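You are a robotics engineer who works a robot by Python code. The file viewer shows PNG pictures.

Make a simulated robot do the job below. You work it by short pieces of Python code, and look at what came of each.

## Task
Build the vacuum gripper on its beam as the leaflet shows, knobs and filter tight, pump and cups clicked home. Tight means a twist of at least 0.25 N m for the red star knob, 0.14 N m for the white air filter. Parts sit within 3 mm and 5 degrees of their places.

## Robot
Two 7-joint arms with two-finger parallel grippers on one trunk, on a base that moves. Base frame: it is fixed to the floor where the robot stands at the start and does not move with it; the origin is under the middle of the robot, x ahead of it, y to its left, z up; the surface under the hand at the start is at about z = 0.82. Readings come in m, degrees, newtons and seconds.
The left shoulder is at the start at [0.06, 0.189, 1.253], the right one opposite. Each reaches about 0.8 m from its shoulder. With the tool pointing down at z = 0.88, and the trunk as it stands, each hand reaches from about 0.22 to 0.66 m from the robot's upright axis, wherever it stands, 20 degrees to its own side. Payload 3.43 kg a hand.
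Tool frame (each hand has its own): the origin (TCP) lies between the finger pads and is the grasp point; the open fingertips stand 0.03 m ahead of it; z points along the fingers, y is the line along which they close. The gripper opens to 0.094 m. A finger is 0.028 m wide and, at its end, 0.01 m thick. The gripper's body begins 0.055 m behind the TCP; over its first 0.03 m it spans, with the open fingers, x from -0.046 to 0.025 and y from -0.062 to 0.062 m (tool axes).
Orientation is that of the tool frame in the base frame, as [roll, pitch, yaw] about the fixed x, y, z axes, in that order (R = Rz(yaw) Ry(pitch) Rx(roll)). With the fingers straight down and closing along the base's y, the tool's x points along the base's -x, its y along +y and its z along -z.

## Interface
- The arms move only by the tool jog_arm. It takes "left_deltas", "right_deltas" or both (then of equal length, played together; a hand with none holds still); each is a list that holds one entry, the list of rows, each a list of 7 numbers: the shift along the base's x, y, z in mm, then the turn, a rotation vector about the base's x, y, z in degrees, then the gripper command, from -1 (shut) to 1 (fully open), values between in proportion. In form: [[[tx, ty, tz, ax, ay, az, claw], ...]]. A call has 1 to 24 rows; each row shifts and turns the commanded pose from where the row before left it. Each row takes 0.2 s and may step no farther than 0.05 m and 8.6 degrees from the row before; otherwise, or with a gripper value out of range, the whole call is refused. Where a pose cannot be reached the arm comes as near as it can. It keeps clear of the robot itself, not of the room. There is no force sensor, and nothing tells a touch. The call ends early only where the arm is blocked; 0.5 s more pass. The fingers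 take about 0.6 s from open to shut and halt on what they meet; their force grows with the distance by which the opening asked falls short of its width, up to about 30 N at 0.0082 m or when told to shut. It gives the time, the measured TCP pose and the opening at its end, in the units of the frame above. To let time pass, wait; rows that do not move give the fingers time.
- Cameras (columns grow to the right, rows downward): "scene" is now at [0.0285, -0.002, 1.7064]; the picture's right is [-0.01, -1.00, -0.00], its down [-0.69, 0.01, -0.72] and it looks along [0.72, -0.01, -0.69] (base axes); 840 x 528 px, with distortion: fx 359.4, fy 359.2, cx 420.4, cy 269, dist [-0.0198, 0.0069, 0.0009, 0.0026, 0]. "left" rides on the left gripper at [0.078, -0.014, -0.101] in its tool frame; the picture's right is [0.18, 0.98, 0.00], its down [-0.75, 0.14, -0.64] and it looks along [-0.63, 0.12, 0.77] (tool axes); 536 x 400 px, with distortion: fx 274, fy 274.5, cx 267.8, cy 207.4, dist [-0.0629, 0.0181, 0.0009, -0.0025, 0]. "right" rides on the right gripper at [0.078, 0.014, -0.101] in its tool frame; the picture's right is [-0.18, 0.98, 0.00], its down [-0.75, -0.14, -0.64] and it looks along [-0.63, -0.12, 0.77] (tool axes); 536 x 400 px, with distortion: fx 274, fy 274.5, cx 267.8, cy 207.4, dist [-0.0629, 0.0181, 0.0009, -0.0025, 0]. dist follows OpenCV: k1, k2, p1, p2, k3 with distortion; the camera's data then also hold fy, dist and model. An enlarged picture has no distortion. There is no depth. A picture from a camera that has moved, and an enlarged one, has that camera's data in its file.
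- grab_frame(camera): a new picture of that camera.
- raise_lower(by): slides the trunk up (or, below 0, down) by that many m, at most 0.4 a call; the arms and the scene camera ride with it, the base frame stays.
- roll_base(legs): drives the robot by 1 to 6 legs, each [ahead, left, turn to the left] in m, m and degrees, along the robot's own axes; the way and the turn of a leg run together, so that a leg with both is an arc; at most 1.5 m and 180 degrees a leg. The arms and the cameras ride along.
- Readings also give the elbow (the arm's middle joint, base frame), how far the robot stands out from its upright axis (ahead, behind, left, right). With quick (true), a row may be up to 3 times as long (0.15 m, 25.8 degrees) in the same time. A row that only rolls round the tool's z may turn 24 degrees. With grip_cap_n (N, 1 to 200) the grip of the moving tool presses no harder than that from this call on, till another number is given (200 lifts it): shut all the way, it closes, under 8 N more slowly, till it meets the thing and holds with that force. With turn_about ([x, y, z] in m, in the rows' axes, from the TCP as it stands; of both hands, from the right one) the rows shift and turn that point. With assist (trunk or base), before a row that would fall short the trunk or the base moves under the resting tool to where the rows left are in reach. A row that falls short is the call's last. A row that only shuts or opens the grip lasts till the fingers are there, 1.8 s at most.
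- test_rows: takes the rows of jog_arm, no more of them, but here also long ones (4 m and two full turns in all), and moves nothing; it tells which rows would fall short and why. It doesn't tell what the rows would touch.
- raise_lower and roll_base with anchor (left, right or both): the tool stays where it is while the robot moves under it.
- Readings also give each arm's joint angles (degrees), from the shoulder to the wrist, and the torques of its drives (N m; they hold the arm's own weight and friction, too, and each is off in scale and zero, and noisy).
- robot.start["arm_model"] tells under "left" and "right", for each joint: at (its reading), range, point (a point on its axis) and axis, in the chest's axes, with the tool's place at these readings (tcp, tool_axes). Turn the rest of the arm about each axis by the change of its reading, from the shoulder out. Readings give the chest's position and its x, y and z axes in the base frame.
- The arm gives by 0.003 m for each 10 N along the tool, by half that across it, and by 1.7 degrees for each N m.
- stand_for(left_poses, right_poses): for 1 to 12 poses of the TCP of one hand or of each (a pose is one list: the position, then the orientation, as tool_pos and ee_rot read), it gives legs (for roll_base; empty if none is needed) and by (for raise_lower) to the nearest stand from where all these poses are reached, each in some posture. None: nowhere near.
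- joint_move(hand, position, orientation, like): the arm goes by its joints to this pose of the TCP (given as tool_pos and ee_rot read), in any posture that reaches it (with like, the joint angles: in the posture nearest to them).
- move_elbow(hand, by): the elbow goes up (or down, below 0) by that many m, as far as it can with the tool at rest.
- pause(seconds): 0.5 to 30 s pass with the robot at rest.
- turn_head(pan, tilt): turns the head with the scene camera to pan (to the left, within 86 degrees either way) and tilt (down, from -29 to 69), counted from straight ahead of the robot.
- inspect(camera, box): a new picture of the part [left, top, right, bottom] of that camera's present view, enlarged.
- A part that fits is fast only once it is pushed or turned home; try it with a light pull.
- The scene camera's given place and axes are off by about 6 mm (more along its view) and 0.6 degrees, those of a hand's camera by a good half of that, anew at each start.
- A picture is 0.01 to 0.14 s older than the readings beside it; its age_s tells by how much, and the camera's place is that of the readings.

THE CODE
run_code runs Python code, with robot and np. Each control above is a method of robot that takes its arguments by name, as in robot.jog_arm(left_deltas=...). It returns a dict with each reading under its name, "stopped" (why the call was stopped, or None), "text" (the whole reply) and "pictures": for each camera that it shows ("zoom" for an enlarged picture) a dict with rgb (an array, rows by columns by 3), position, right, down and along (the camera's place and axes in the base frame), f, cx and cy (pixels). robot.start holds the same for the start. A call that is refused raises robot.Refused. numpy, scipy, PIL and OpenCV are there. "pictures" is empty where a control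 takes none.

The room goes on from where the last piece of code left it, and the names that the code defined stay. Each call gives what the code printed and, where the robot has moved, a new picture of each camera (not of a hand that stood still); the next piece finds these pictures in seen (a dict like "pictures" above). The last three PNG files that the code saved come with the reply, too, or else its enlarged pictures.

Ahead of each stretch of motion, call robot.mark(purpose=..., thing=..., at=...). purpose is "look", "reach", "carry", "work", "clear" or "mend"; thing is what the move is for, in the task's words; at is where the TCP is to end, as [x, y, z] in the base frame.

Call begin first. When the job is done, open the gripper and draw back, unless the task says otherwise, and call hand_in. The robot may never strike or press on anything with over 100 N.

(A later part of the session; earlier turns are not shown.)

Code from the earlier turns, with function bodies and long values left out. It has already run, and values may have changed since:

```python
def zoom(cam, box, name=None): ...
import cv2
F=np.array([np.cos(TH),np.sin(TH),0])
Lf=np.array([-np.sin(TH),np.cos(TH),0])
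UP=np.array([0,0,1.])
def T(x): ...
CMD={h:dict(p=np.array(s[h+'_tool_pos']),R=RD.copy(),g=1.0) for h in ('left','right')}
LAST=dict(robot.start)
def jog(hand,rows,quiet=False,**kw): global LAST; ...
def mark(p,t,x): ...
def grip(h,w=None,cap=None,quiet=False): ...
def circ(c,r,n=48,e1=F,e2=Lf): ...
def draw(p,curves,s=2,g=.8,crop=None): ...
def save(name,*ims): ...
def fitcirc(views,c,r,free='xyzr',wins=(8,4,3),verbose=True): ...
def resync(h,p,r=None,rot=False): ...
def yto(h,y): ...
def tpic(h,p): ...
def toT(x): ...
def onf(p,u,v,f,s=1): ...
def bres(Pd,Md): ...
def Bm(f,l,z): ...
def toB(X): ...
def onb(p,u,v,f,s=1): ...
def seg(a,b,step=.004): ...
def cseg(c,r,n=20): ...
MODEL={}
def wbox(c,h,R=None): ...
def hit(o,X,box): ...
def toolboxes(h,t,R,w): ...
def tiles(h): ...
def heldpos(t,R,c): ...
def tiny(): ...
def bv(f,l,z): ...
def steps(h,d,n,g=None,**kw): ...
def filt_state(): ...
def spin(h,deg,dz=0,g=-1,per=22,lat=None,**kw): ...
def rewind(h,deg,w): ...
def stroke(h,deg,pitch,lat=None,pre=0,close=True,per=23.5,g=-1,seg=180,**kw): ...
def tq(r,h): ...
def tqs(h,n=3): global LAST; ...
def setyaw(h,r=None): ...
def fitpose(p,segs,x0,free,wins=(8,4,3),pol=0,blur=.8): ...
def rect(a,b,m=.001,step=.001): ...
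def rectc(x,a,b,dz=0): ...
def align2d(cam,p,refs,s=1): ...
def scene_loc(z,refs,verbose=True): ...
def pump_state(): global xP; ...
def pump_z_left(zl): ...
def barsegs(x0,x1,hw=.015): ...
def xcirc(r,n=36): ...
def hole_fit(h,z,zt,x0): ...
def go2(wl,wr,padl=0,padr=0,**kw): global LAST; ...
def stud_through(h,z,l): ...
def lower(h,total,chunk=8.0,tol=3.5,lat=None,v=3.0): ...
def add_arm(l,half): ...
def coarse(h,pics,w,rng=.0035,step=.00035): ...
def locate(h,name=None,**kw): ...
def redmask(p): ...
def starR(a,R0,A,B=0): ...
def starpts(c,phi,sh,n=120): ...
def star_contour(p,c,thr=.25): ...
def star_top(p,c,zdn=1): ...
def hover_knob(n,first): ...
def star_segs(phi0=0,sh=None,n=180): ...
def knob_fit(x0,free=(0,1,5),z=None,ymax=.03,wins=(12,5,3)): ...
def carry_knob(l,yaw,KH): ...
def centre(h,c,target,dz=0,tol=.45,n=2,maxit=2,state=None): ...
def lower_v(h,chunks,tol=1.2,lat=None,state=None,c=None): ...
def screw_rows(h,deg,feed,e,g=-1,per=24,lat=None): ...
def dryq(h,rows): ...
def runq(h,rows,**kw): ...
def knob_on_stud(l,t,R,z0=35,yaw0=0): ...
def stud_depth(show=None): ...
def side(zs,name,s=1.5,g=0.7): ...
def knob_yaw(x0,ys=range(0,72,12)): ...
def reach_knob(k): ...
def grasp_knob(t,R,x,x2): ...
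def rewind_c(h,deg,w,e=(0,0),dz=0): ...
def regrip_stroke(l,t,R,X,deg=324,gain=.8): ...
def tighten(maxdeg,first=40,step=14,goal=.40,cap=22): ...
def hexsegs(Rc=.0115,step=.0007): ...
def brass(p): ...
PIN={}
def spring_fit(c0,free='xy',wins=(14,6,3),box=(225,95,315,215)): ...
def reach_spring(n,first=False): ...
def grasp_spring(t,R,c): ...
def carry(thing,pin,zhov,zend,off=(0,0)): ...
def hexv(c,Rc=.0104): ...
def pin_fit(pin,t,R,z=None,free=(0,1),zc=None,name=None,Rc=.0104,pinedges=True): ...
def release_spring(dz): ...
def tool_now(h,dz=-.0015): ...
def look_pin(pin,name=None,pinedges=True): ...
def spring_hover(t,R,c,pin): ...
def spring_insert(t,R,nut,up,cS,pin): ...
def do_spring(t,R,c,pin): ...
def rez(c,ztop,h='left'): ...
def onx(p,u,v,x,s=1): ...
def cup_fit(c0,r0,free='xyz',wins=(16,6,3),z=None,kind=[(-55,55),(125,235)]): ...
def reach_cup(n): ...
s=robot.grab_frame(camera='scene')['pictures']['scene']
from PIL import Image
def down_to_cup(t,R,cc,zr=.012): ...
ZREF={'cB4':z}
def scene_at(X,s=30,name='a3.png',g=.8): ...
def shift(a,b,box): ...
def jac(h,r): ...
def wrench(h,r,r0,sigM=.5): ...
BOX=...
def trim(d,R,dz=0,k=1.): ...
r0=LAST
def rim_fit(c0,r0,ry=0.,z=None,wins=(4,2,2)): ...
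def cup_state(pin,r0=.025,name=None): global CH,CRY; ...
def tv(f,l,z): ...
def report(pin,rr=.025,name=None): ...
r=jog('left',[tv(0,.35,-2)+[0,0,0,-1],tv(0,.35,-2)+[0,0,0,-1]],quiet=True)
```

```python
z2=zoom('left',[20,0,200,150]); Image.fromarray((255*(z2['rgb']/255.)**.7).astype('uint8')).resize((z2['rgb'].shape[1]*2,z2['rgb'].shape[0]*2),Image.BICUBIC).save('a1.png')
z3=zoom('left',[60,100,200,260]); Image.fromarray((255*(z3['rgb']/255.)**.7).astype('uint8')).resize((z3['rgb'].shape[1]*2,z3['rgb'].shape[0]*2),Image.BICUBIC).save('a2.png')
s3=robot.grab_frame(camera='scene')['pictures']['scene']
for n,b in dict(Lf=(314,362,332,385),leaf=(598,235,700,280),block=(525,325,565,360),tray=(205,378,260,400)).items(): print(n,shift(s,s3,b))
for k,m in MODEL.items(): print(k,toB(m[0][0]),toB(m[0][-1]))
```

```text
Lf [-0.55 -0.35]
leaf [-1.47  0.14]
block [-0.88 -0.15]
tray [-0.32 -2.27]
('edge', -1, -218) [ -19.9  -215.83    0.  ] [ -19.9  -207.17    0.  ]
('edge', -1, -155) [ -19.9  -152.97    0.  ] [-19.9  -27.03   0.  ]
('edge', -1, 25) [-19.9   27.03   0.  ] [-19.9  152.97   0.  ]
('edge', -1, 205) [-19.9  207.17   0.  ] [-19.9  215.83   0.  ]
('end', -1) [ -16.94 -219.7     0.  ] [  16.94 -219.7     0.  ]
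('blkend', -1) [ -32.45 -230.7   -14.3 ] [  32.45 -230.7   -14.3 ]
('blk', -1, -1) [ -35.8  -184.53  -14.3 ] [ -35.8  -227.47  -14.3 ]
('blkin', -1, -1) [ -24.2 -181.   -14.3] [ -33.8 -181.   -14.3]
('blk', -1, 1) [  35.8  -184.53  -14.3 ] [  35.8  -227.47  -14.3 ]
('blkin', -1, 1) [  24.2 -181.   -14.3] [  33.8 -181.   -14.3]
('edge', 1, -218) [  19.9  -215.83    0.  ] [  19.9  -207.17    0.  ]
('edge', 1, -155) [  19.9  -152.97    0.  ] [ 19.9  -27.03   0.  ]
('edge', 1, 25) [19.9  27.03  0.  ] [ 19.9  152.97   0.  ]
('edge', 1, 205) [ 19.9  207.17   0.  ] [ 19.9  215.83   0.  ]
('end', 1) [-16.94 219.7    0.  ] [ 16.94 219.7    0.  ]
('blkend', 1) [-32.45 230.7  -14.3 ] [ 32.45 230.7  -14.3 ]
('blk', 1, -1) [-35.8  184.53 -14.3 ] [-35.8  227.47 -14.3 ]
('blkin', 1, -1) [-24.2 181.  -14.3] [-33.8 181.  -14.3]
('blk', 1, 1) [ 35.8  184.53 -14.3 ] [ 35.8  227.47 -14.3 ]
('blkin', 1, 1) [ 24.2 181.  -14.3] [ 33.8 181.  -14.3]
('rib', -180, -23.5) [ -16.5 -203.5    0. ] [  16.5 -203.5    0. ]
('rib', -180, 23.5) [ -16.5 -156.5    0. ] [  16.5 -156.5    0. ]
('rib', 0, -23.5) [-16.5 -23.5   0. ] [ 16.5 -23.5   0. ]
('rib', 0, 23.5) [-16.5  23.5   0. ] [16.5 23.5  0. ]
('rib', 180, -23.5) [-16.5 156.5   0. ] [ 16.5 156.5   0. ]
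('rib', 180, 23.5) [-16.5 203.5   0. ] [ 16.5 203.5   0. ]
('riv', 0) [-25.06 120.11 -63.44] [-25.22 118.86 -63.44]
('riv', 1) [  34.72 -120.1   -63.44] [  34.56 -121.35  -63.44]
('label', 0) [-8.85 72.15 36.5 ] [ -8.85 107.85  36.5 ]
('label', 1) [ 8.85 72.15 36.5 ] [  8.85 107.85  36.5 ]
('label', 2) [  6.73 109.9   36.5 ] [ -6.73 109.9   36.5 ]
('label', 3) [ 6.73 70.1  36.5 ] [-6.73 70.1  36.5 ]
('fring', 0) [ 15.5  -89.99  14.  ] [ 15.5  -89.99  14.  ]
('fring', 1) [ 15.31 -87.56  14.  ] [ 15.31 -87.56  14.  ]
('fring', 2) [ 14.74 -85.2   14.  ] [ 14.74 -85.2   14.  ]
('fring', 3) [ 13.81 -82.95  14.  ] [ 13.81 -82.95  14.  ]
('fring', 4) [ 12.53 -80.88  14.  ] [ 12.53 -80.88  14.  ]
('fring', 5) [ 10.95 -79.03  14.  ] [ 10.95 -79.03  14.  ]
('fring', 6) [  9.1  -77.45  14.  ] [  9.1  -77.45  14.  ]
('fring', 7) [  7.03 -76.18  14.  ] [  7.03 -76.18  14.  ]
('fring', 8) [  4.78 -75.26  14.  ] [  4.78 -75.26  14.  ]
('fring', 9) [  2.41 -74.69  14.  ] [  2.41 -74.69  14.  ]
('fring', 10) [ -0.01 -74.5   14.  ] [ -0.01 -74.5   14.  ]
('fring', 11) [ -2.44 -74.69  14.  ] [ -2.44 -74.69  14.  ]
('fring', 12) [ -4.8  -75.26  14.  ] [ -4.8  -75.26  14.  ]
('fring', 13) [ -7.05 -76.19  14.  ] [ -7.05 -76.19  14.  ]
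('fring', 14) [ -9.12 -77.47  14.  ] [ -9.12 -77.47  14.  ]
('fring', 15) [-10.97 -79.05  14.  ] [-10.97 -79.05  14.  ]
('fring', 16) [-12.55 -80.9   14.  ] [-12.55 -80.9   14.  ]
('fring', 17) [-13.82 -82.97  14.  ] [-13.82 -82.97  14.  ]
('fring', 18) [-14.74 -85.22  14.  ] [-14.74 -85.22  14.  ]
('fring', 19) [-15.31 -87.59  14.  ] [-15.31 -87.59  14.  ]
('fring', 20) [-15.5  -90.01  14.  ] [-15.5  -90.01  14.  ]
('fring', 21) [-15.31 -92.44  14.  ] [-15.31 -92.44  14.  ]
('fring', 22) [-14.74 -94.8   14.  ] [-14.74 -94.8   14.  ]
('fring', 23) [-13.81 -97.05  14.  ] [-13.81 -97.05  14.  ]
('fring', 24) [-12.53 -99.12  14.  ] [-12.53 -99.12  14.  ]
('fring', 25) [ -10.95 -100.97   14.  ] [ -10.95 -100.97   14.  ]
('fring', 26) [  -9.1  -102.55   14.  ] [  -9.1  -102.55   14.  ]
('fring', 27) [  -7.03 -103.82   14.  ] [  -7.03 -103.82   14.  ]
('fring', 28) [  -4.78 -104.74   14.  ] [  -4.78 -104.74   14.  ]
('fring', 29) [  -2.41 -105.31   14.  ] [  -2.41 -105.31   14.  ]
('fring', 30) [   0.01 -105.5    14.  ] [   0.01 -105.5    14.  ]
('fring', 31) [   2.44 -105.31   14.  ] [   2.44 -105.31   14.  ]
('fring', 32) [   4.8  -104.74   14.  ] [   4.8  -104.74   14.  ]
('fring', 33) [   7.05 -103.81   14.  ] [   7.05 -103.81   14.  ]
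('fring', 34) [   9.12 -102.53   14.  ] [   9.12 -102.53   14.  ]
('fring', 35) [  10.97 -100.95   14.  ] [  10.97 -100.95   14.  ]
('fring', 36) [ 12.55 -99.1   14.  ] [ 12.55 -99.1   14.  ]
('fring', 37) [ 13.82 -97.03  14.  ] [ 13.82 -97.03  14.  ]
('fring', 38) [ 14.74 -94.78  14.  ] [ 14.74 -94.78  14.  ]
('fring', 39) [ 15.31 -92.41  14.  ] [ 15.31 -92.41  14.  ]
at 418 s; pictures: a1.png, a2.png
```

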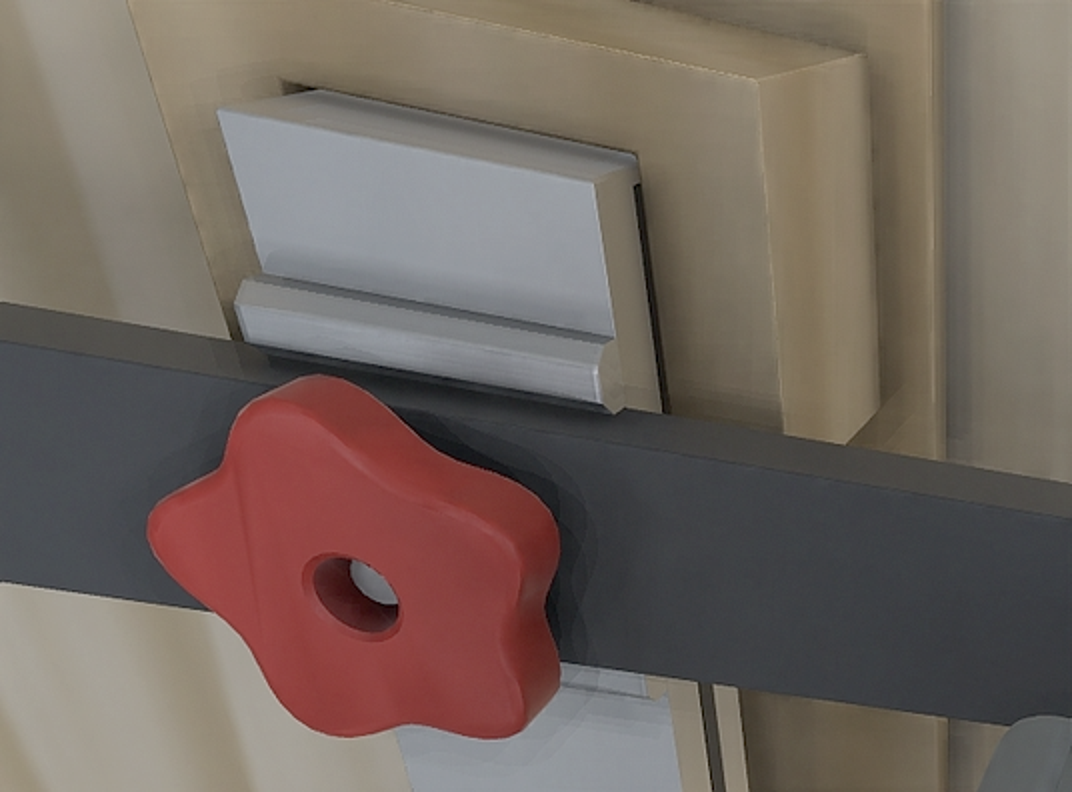

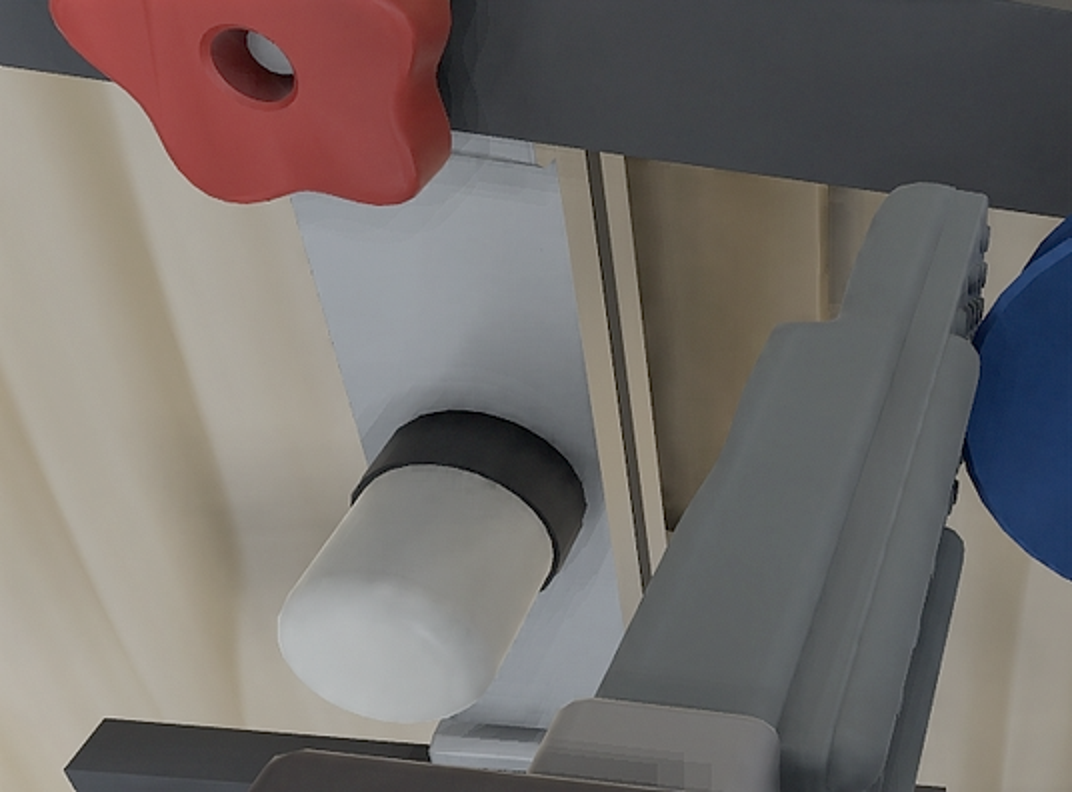

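```python
r=jog('left',[tv(0,-.6,3.4)+[0,0,0,-1]]*3,quiet=True)
CH=np.array([.0006,0.0001,.0135]); CRY=0.
t,R,d,h,z=report('Rn')
r=jog('left',[[0,0,0,0,0,0,-1],[0,0,2,0,0,0,-1],[0,0,2,0,0,0,-1]],quiet=True,grip_cap_n=3)
t,R,d,h,z=report('Rn',name='a1.png'); print(r['left_width'])
```

```text
held [-1.78  0.13 16.82] ry -2.0 nut [ 1.76 -2.47 76.21] pin-cup [ 3.39 -1.09] rim over nut 59.4 coax 64.7 TCP B [-111.6  -179.37   95.61]
   wrench (array([ 1. , -0.5,  0.5]), array([-0.04, -0.38,  0.  ])) M0 [ 2.1 -0.9  0.1] lag 1.1 tq [0.82, -9.39, -8.09, -4.41, -0.1, -0.62, 0.05]
held [ 0.49  0.   14.63] ry 0.3 nut [ 1.22  0.23 79.03] pin-cup [0.53 0.15] rim over nut 64.4 coax 63.4 TCP B [-110.22 -179.19   99.22]
   wrench (array([-3.2,  1.4,  5.5]), array([-0.14, -0.24,  0.  ])) M0 [-2.5  0.7  5.1] lag 1.7 tq [-0.07, -10.22, -8.15, -3.44, 0.21, 0.18, 0.05]
0.0497
at 419 s; pictures: scene, right, left, a2.png, a1.png
```

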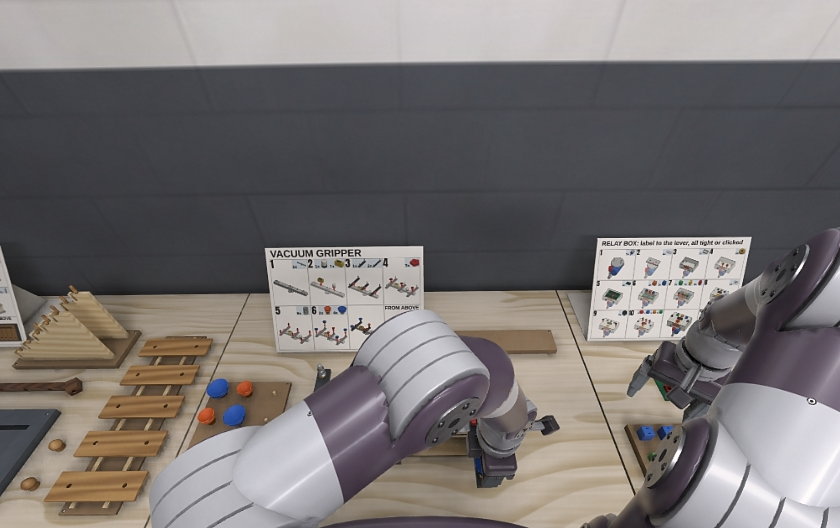

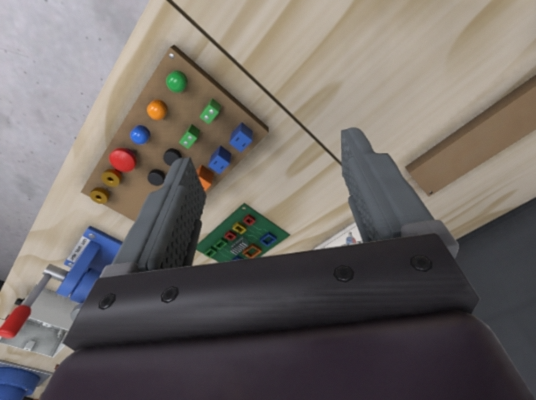

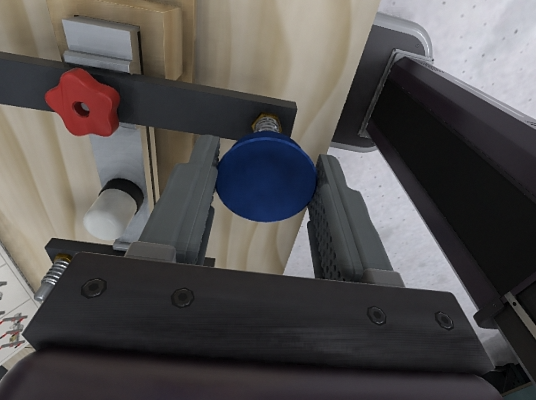

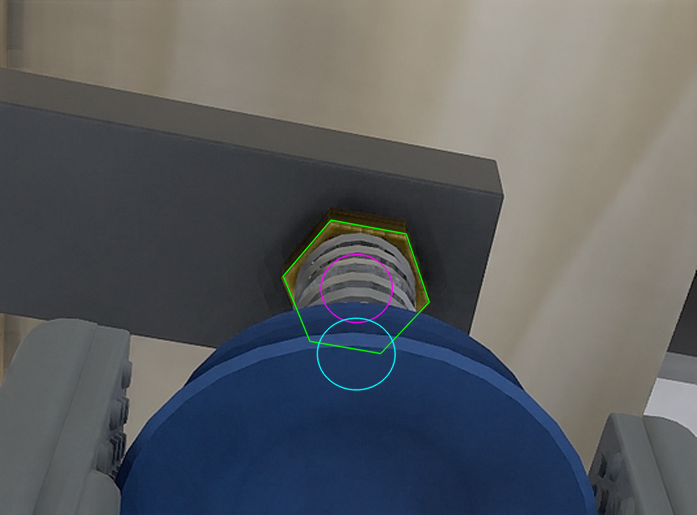

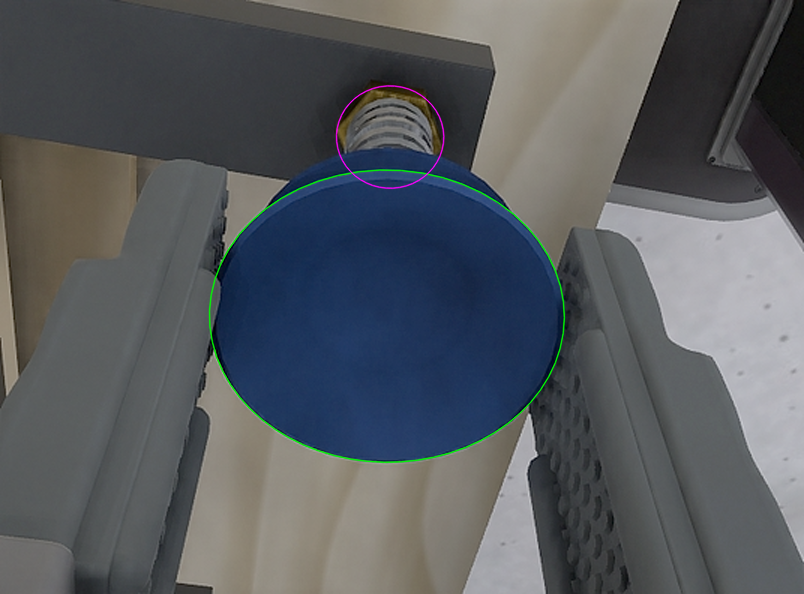

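```python
r=jog('left',[[0,0,2,0,0,0,-1],[0,0,2,0,0,0,-1]],quiet=True)
CH=CH+np.array([0,0,.0015])
t,R,d,h,z=report('Rn',name='a1.png'); print(r['left_width'])
```

```text
held [ 0.53  0.05 18.14] ry 0.2 nut [ 1.46  0.28 82.01] pin-cup [0.6  0.17] rim over nut 63.9 coax 63.0 TCP B [-110.84 -179.05  102.  ]
   wrench (array([-3.7,  0.3,  4.9]), array([ 0.07, -0.28, -0.  ])) M0 [-3.   0.3  4.7] lag 0.1 tq [-0.5, -9.93, -8.13, -3.51, 0.22, 0.21, 0.05]
0.0497
at 420 s; pictures: scene, left, a2.png, a1.png
```

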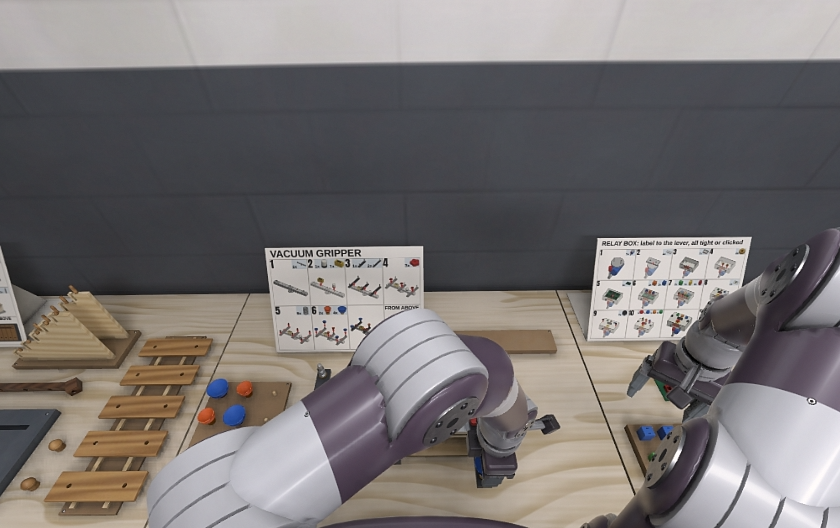

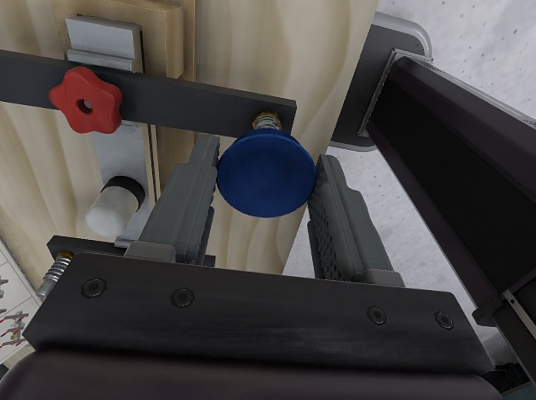

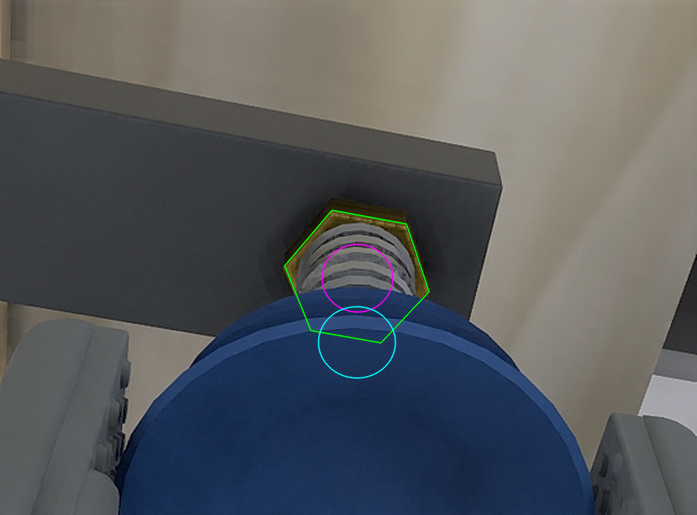

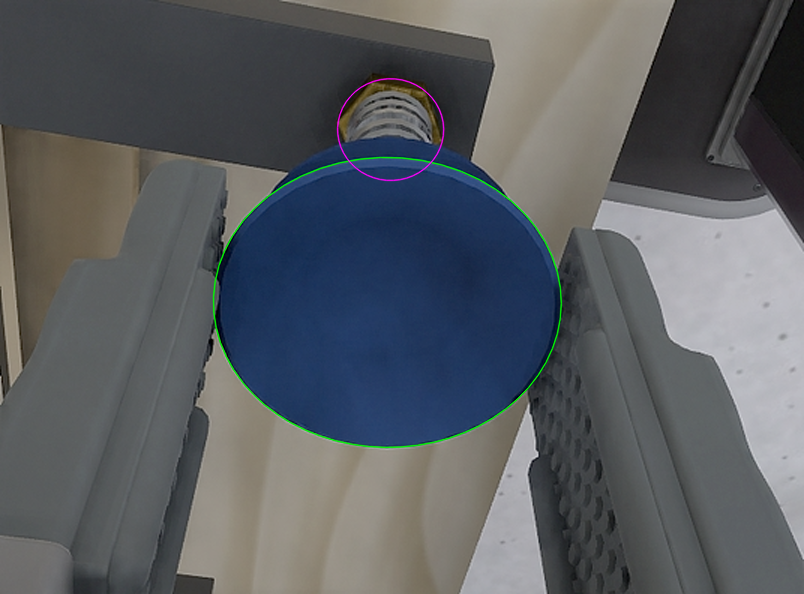

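```python
mark('clear','blue cup',CMD['left']['p']+UP*.04); r=grip('left',.061,cap=25,quiet=True)
t,R,c,c2,z,r0c=reach_cup('cO2')
save('a1.png',draw(tpic('left',z),[circ(c2,r0c),circ(c,r0c)],1.3,.7))
zs=scene_at(PIN['Rn']+UP*.04,s=26,name='a3.png',g=.7)
s3=robot.grab_frame(camera='scene')['pictures']['scene']
for n,b in BOX.items(): print(n,shift(s,s3,b))
```

```text
t 426.0 stopped None
left pos [0.7291 0.0167 0.9087] T [0.7057 0.184  0.9087] err mm [ 0.1 -0.5  2.7] rot err [-0.22  0.36 -0.46] w 0.0473
   q [31.0, 59.7, 26.2, 56.5, 0.2, 37.8, 58.7] tq [0.25, -11.71, -7.55, -4.33, 0.11, -0.07, 0.07]
expected [ 0.63  1.48 40.09] found [ 0.52 -0.08 40.09] by size [-0.06  0.08 40.9 ]
Rn [0.31 0.15]
Mn [0.19 0.21]
filt [0.11 0.22]
knobR [0.07 0.18]
leaf [-0.09  0.39]
block [0.04 0.35]
at 426 s; pictures: scene, left, a1.png, a3.png
```

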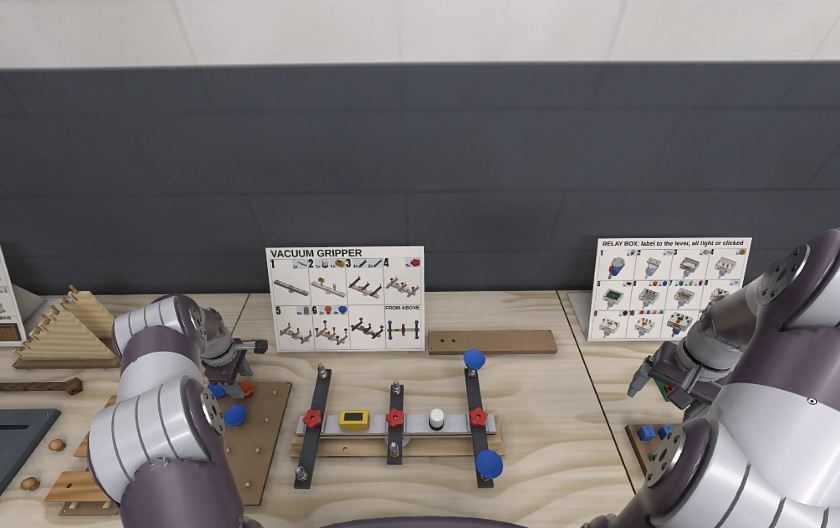

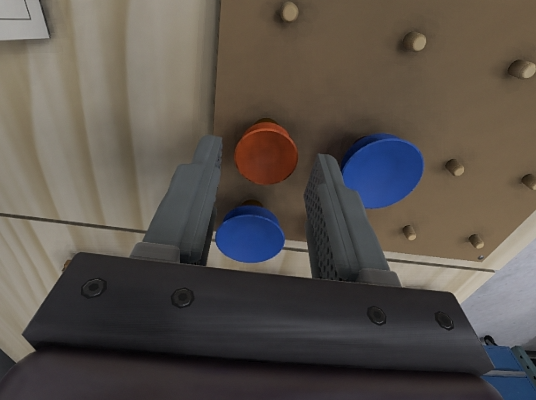

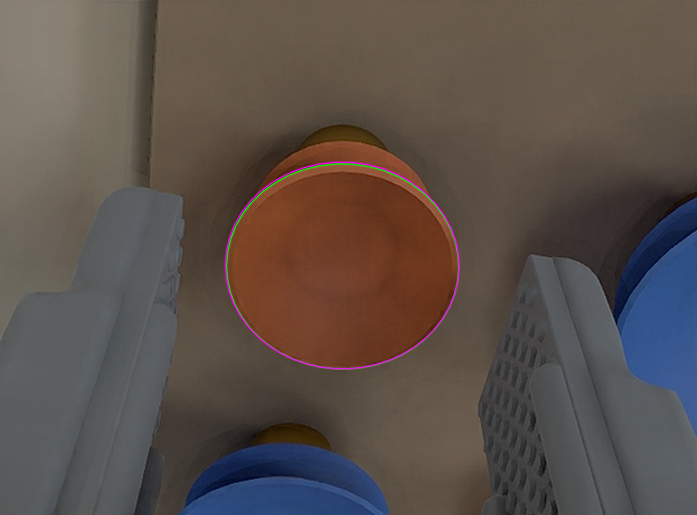

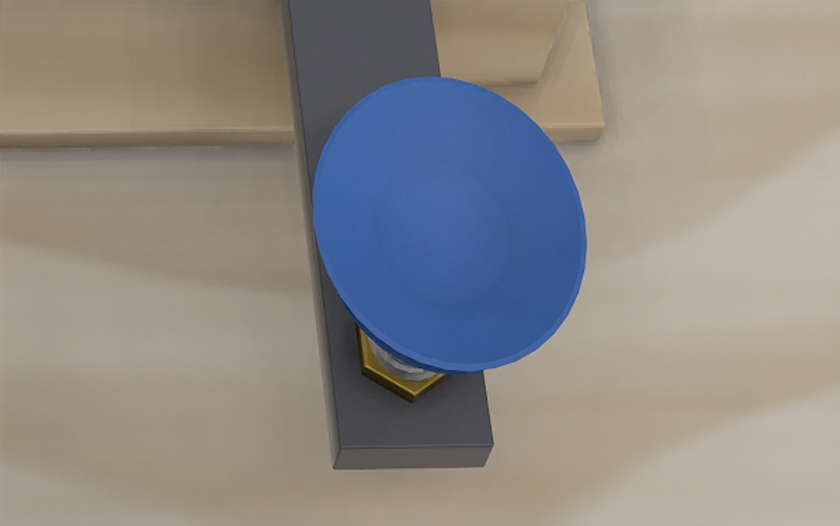

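```python
def take_cup(t,R,c,c2,rr):
    global CH,CRY
    r=down_to_cup(t,R,(c+c2)/2)
    t,R=tool_now('left',-.001)
    c,c2,z=cup_fit(np.array([0,0,.0135]),rr,kind=None,z=zoom('left',[180,90,360,260])); print(T(t),toT(c),toT(c2))
    if abs(c2[1])<.0018 and abs(c2[0])<.004:
        r=grip('left',cap=25)
        x,z,_=rim_fit(c2*[1,0,1],rr); CH=x[:3].copy(); CRY=x[4]; c2=CH; print('held',toT(CH),CRY)
    else: print('NOT GRIPPED')
    save('a1.png',draw(tpic('left',z),[circ(c2,rr)],1.3,.7)); return z
ZREF['cO2']=take_cup(t,R,c,c2,.018)
```

```text
t 427.2 stopped None
left pos [0.7287 0.017  0.8796] T [0.7052 0.1842 0.8796] err mm [-1.9 -0.2  1.4] rot err [-0.2   0.46 -0.18] w 0.0473
   q [30.9, 64.4, 25.8, 53.6, 0.2, 36.5, 58.8] tq [0.39, -12.27, -7.29, -3.82, 0.12, -0.12, 0.03]
[0.7056 0.1846 0.8795] [-1.31 -0.5  13.5 ] [-0.98 -0.49 13.11]
t 428.0 stopped None
left pos [0.7285 0.0175 0.8797] T [0.7049 0.1846 0.8797] err mm [-2.1  0.3  1.5] rot err [-0.24 -0.15 -0.08] w 0.0346
   q [31.1, 64.1, 26.1, 53.9, 0.5, 35.9, 58.4] tq [0.61, -12.07, -7.49, -4.26, 0.15, -0.11, 0.02]
held [-0.66  0.09 13.11] 0.2756728359358335
at 428 s; pictures: scene, left, a1.png
```

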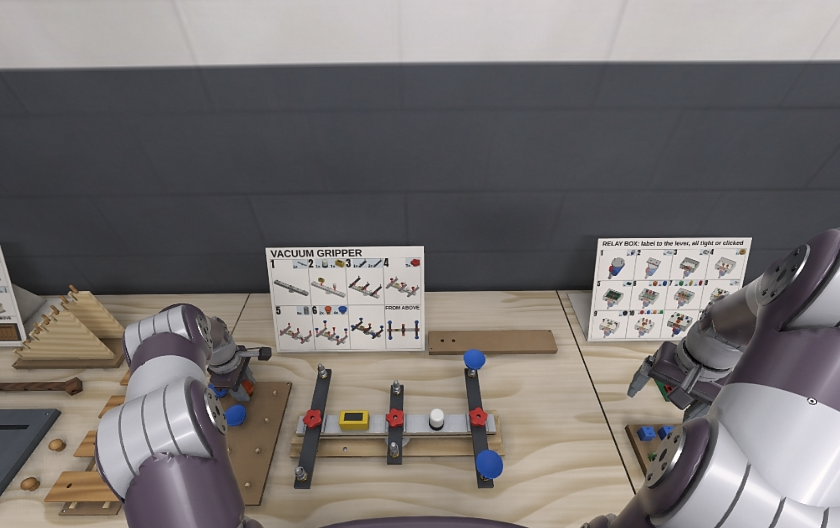

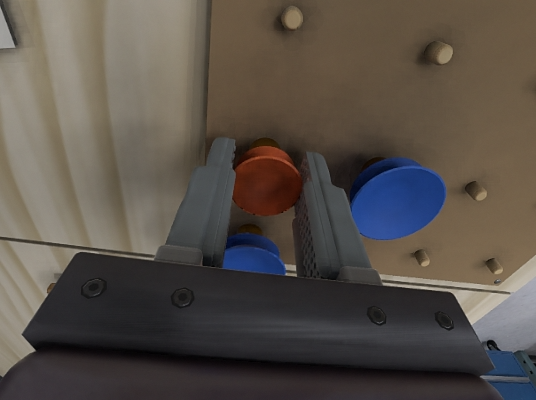

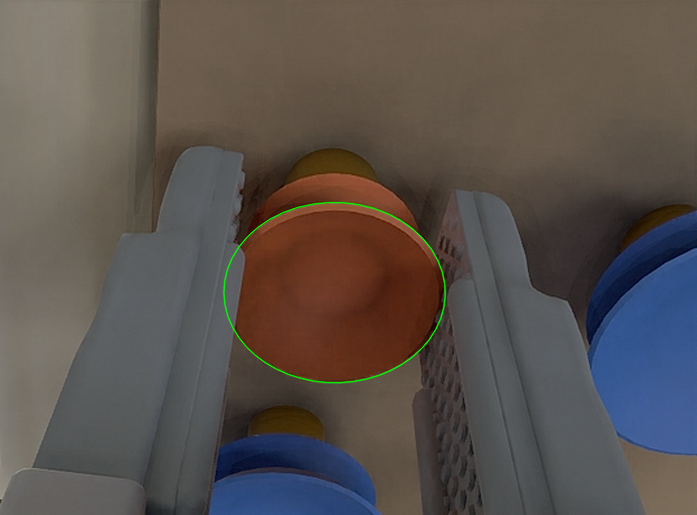

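```python
r=carry('orange cup','Mf',115,96,off=CH[:2]+[.0006,0])
t,R,d,h,z=cup_state('Mf',.018,name='a1.png'); r0=LAST
```

```text
t 432.0 stopped None
left pos [ 0.6009 -0.3502  1.0092] T [ 0.6653 -0.2026  1.0092] err mm [-3.9 -1.9  1.4] rot err [-0.05  0.22 -0.08] w 0.0346
   q [-19.4, 28.4, 35.6, 84.5, 0.2, 31.5, 109.0] tq [0.61, -9.32, -7.38, -3.96, 0.07, -0.06, 0.07]
held [-0.55  0.06 12.95] ry 0.4 nut [-1.58 -4.12 95.73] pin-cup [-1.13 -3.81] rim over nut 82.8 coax 78.0 TCP B [ 65.36  -0.13 115.61]
at 432 s; pictures: scene, left, a2.png, a1.png
```

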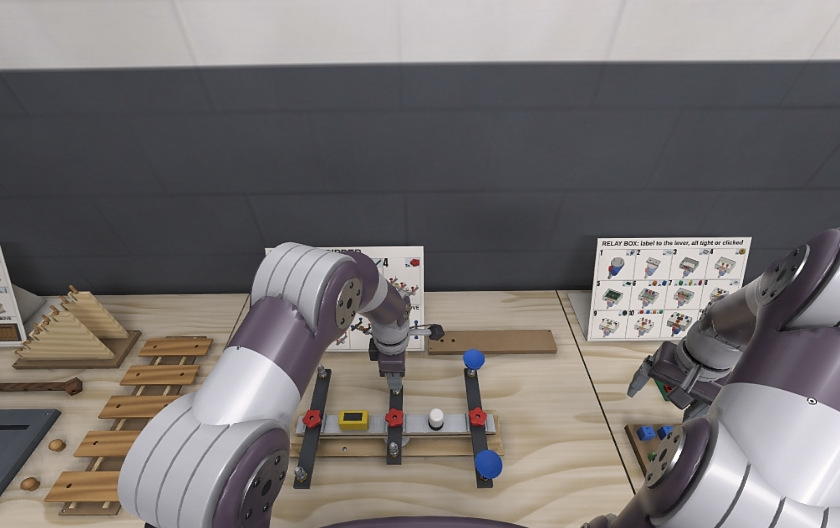

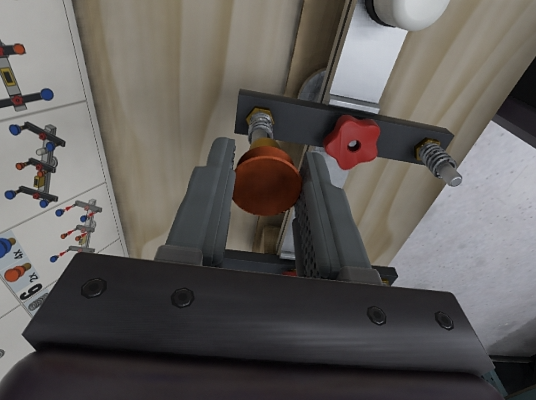

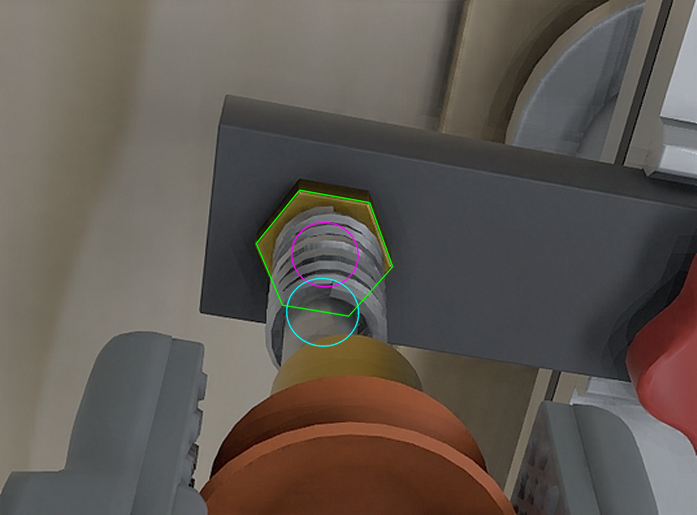

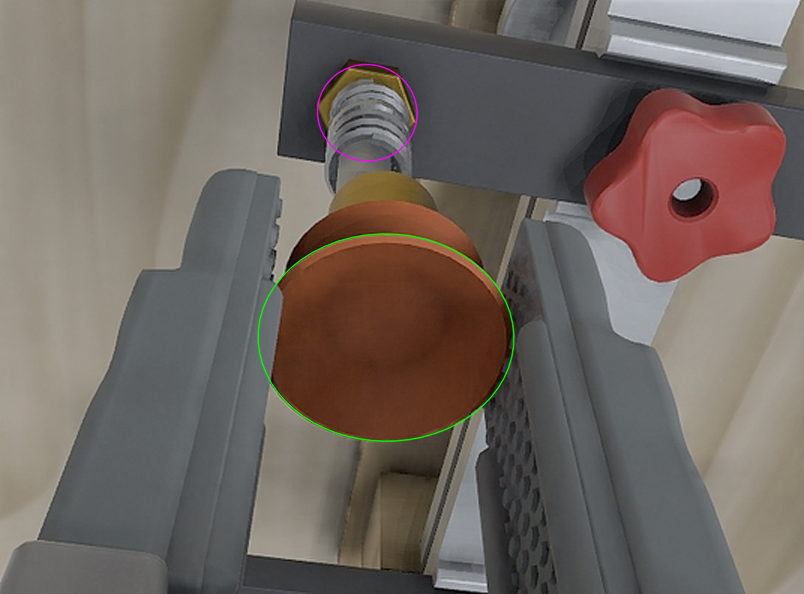

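```python
BX=np.array([.0007,0,0])
r=jog('left',[trim(d,R,-1.5,1.05)],quiet=True)
t,R,d,h,z=cup_state('Mf',.018,name='a1.png'); r0=LAST
if np.linalg.norm(d[:2]-BX[:2])<.0013:
    mark('work','orange cup',PIN['Mf']+UP*.076)
    r=jog('left',[trim(d,R,-2.,.7)]+[[0,0,-3.5,0,0,0,-1]]*2,quiet=True)
    t,R,d,h,z=report('Mf',.018,name='a1.png')
```

```text
held [-0.58  0.07 13.  ] ry 0.4 nut [ 0.54 -0.06 94.06] pin-cup [0.97 0.17] rim over nut 81.1 coax 81.7 TCP B [ 70.59   1.59 114.07]
held [-0.56  0.07 12.96] ry 0.5 nut [ 0.53 -0.47 85.36] pin-cup [ 0.96 -0.06] rim over nut 72.4 coax 73.0 TCP B [ 69.66   0.14 105.26]
   wrench (array([ 4.5,  0.6, -1.4]), array([-0.24,  0.75, -0.07])) M0 [ 1.7  0.5 -0.4] lag 1.1 tq [0.93, -9.5, -7.91, -4.57, 0.03, -0.27, -0.01]
at 434 s; pictures: scene, left, a2.png, a1.png
```

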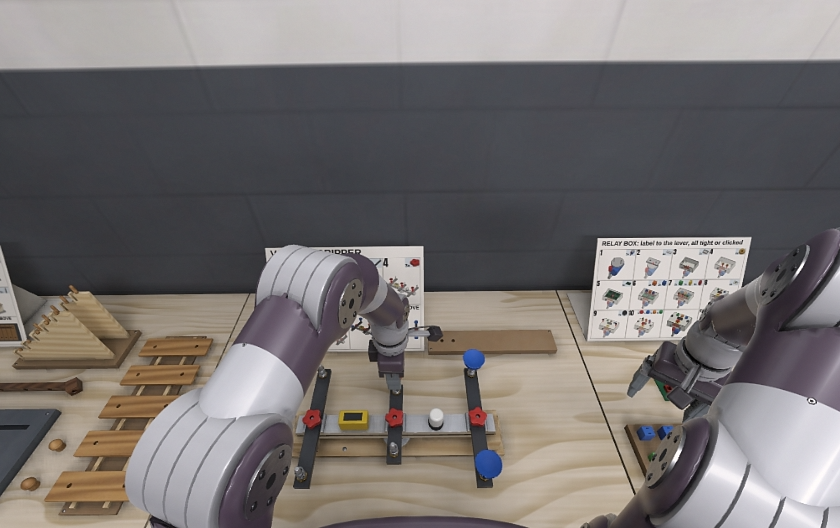

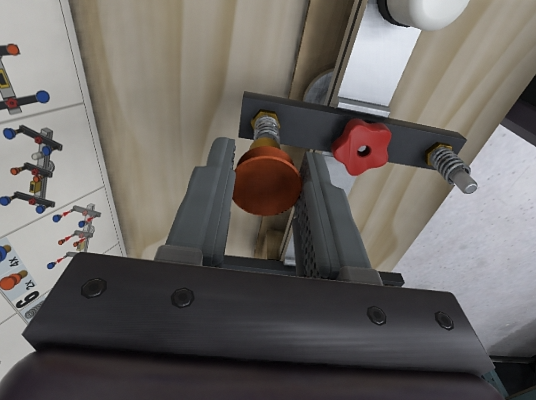

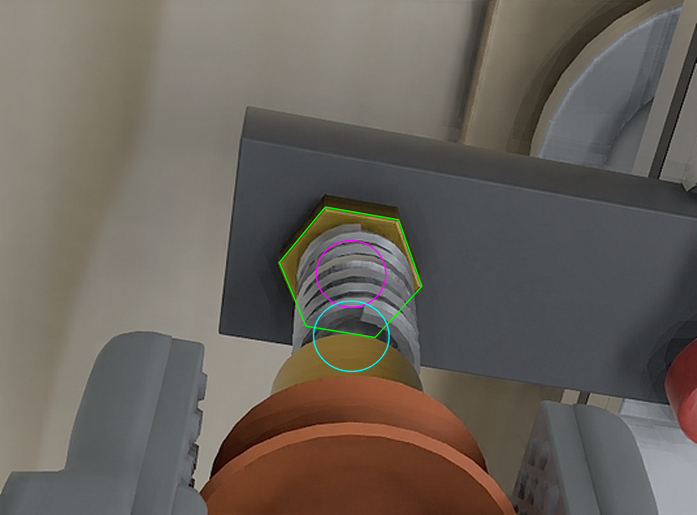

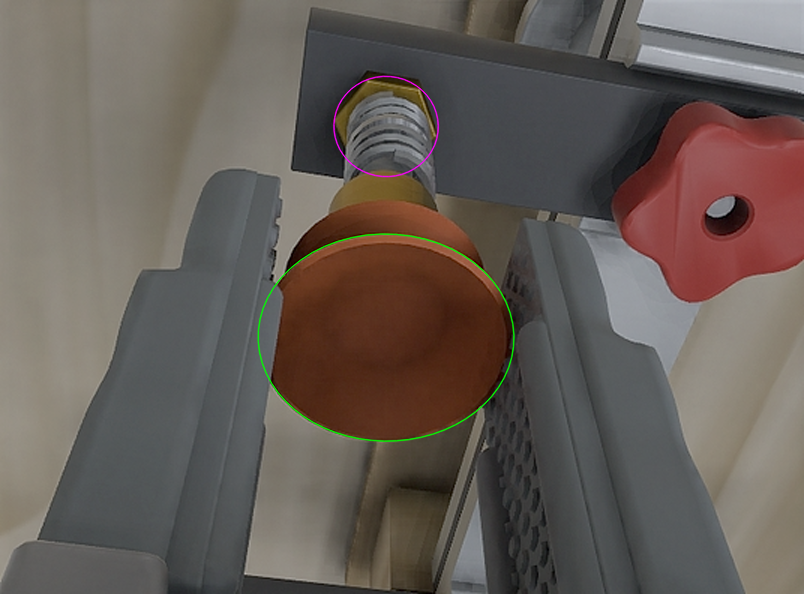

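```python
STR=[]
def snap(lbl):
    zz=zoom('left',[235,100,300,165]); im=(255*(zz['rgb']/255.)**.7).astype('uint8').copy(); cv2.putText(im,lbl,(5,20),0,.6,(255,255,0),2); STR.append(im)
def strip(name='a3.png',n=4):
    H,W_=STR[0].shape[:2]; rows=int(np.ceil(len(STR)/n)); C=np.zeros((H*rows,W_*min(n,len(STR)),3),'uint8')
    for i,im in enumerate(STR): C[H*(i//n):H*(i//n+1),W_*(i%n):W_*(i%n+1)]=im
    Image.fromarray(C).save(name)
r=steps('left',[0,0,-7.5],2,quiet=True); t,R,d,h,z=report('Mf',.018); snap('%.1f'%(1e3*h))
for i in range(3):
    r=jog('left',[tv(-.35*(i>0),.1*(i>0),-2.5)+[0,0,0,-1]],quiet=True); t,R,d,h,z=report('Mf',.018); snap('%.1f'%(1e3*h))
    if abs(d[1])>.0015: break
strip()
```

```text
held [-0.55  0.07 12.95] ry 0.9 nut [ 0.67 -0.47 79.55] pin-cup [ 1.27 -0.08] rim over nut 66.6 coax 67.9 TCP B [70.03  0.81 99.46]
   wrench (array([ 5.5,  2.1, -3.7]), array([-0.34,  0.55, -0.06])) M0 [ 3.5  1.6 -3.1] lag 2.6 tq [1.64, -9.09, -7.31, -4.64, -0.12, -0.6, 0.0]
held [-0.61  0.06 13.03] ry 0.7 nut [ 0.56 -0.72 76.48] pin-cup [1.01 0.04] rim over nut 63.5 coax 64.1 TCP B [69.34  0.29 96.2 ]
   wrench (array([ 3.5,  1.7, -3.8]), array([-0.57, -0.04, -0.08])) M0 [ 4.1  0.4 -4.2] lag 3.2 tq [1.23, -9.52, -6.99, -4.37, -0.02, -0.91, -0.02]
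held [-0.61  0.07 13.04] ry 0.5 nut [ 0.39 -0.79 76.36] pin-cup [ 0.91 -0.04] rim over nut 63.3 coax 63.8 TCP B [69.42  0.31 96.11]
   wrench (array([ 4.3,  2.2, -8.7]), array([-0.48,  0.23, -0.06])) M0 [ 3.7  1.2 -8.6] lag 5.6 tq [1.55, -7.19, -5.61, -3.54, -0.08, -0.74, 0.0]
held [-0.71  0.08 12.82] ry 0.2 nut [ 0.28  0.65 76.09] pin-cup [1.07 0.87] rim over nut 63.3 coax 64.1 TCP B [72.57  0.66 95.72]
   wrench (array([-3.3,  2.7, -9.8]), array([-0.4 , -0.86,  0.02])) M0 [  0.4   1.1 -11.4] lag 7.8 tq [0.64, -6.18, -3.12, -0.95, -0.05, -0.29, 0.09]
at 436 s; pictures: scene, left
```

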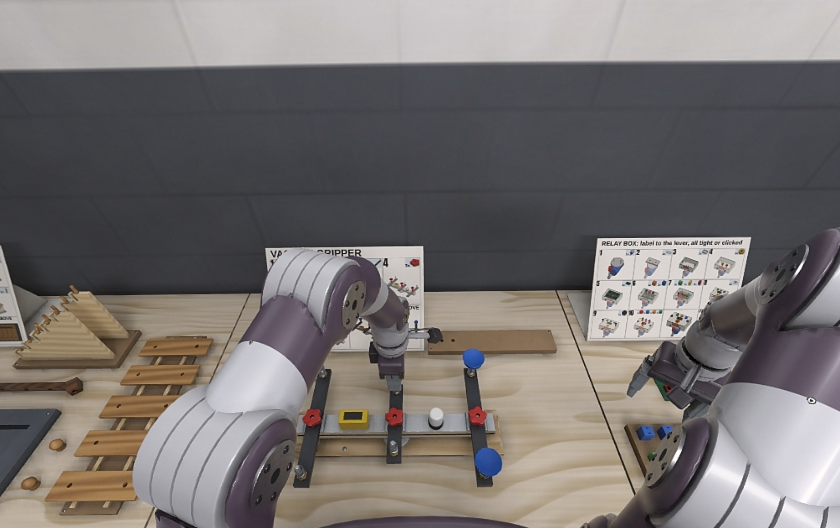

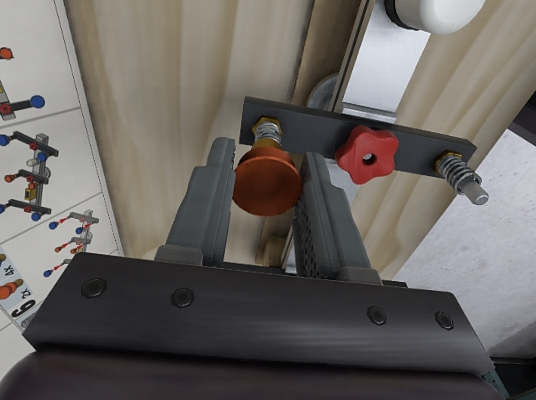

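```python
print(len(STR),STR[0].shape)
strip('b1.png',2)
```

```text
4 (396, 536, 3)
at 436 s; pictures: b1.png
```

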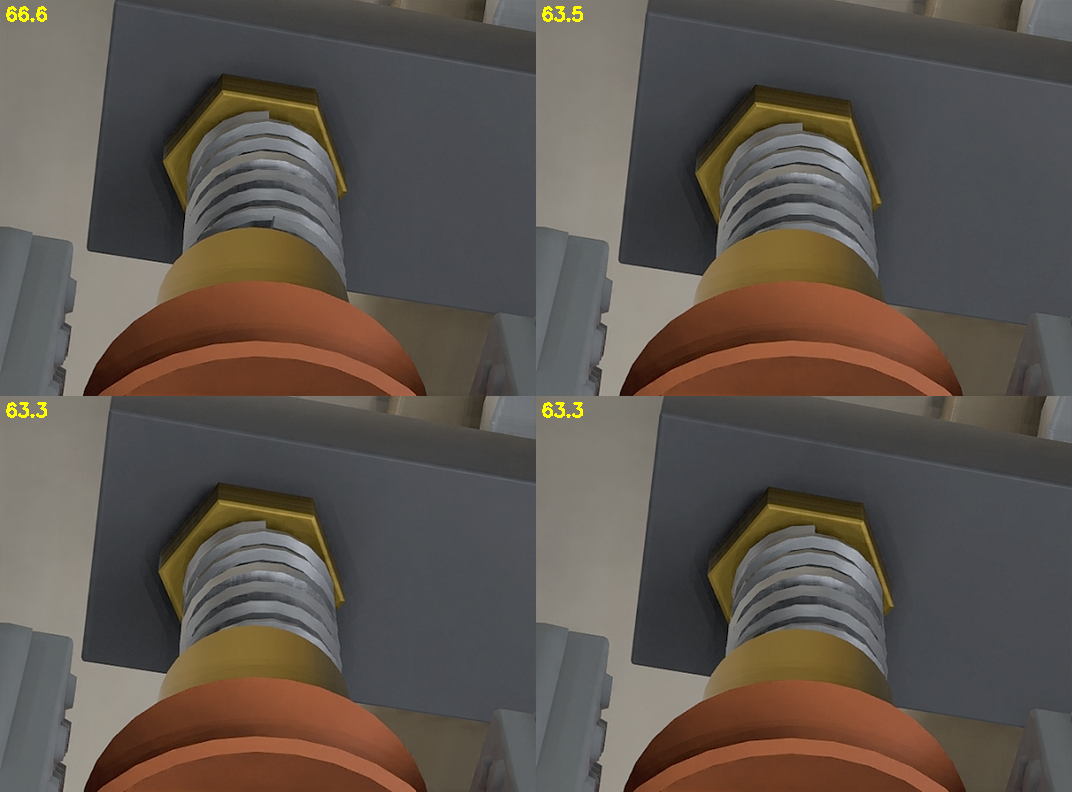

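```python
for i in range(3):
    r=jog('left',[tv(-1.1,.2,-2.2)+[0,0,0,-1]],quiet=True); t,R,d,h,z=report('Mf',.018); snap('%.1f'%(1e3*h))
    if abs(d[1])>.0022: break
STR=STR[3:]; strip('b2.png',2)
```

```text
held [-0.7   0.08 12.78] ry 0.2 nut [ 0.42  0.71 75.63] pin-cup [1.23 0.66] rim over nut 62.8 coax 64.0 TCP B [71.28  0.26 95.08]
   wrench (array([ -4.5,   5.7, -11.3]), array([-0.69, -0.74, -0.01])) M0 [ -1.1   3.6 -12.8] lag 9.9 tq [1.72, -4.85, -2.05, 0.33, -0.15, 0.18, 0.05]
held [-0.81  0.01 12.82] ry 0.2 nut [ 0.55  1.35 74.96] pin-cup [1.52 0.86] rim over nut 62.1 coax 64.0 TCP B [71.56  0.13 94.13]
   wrench (array([-10.5,   4.5, -14.2]), array([-0.51, -1.24,  0.03])) M0 [ -5.2   2.4 -16.3] lag 10.2 tq [0.39, -2.8, 0.55, 2.81, 0.02, 0.85, 0.11]
held [-0.24 -0.22 11.65] ry 0.3 nut [ 0.29  1.96 75.32] pin-cup [0.67 1.32] rim over nut 63.7 coax 63.6 TCP B [71.35  0.27 94.73]
   wrench (array([-14.6,   4.4, -15.3]), array([-0.61, -1.61,  0.02])) M0 [ -7.7   1.8 -18.1] lag 12.3 tq [-0.22, -1.81, 2.02, 4.4, 0.14, 1.24, 0.1]
at 437 s; pictures: scene, b2.png
```

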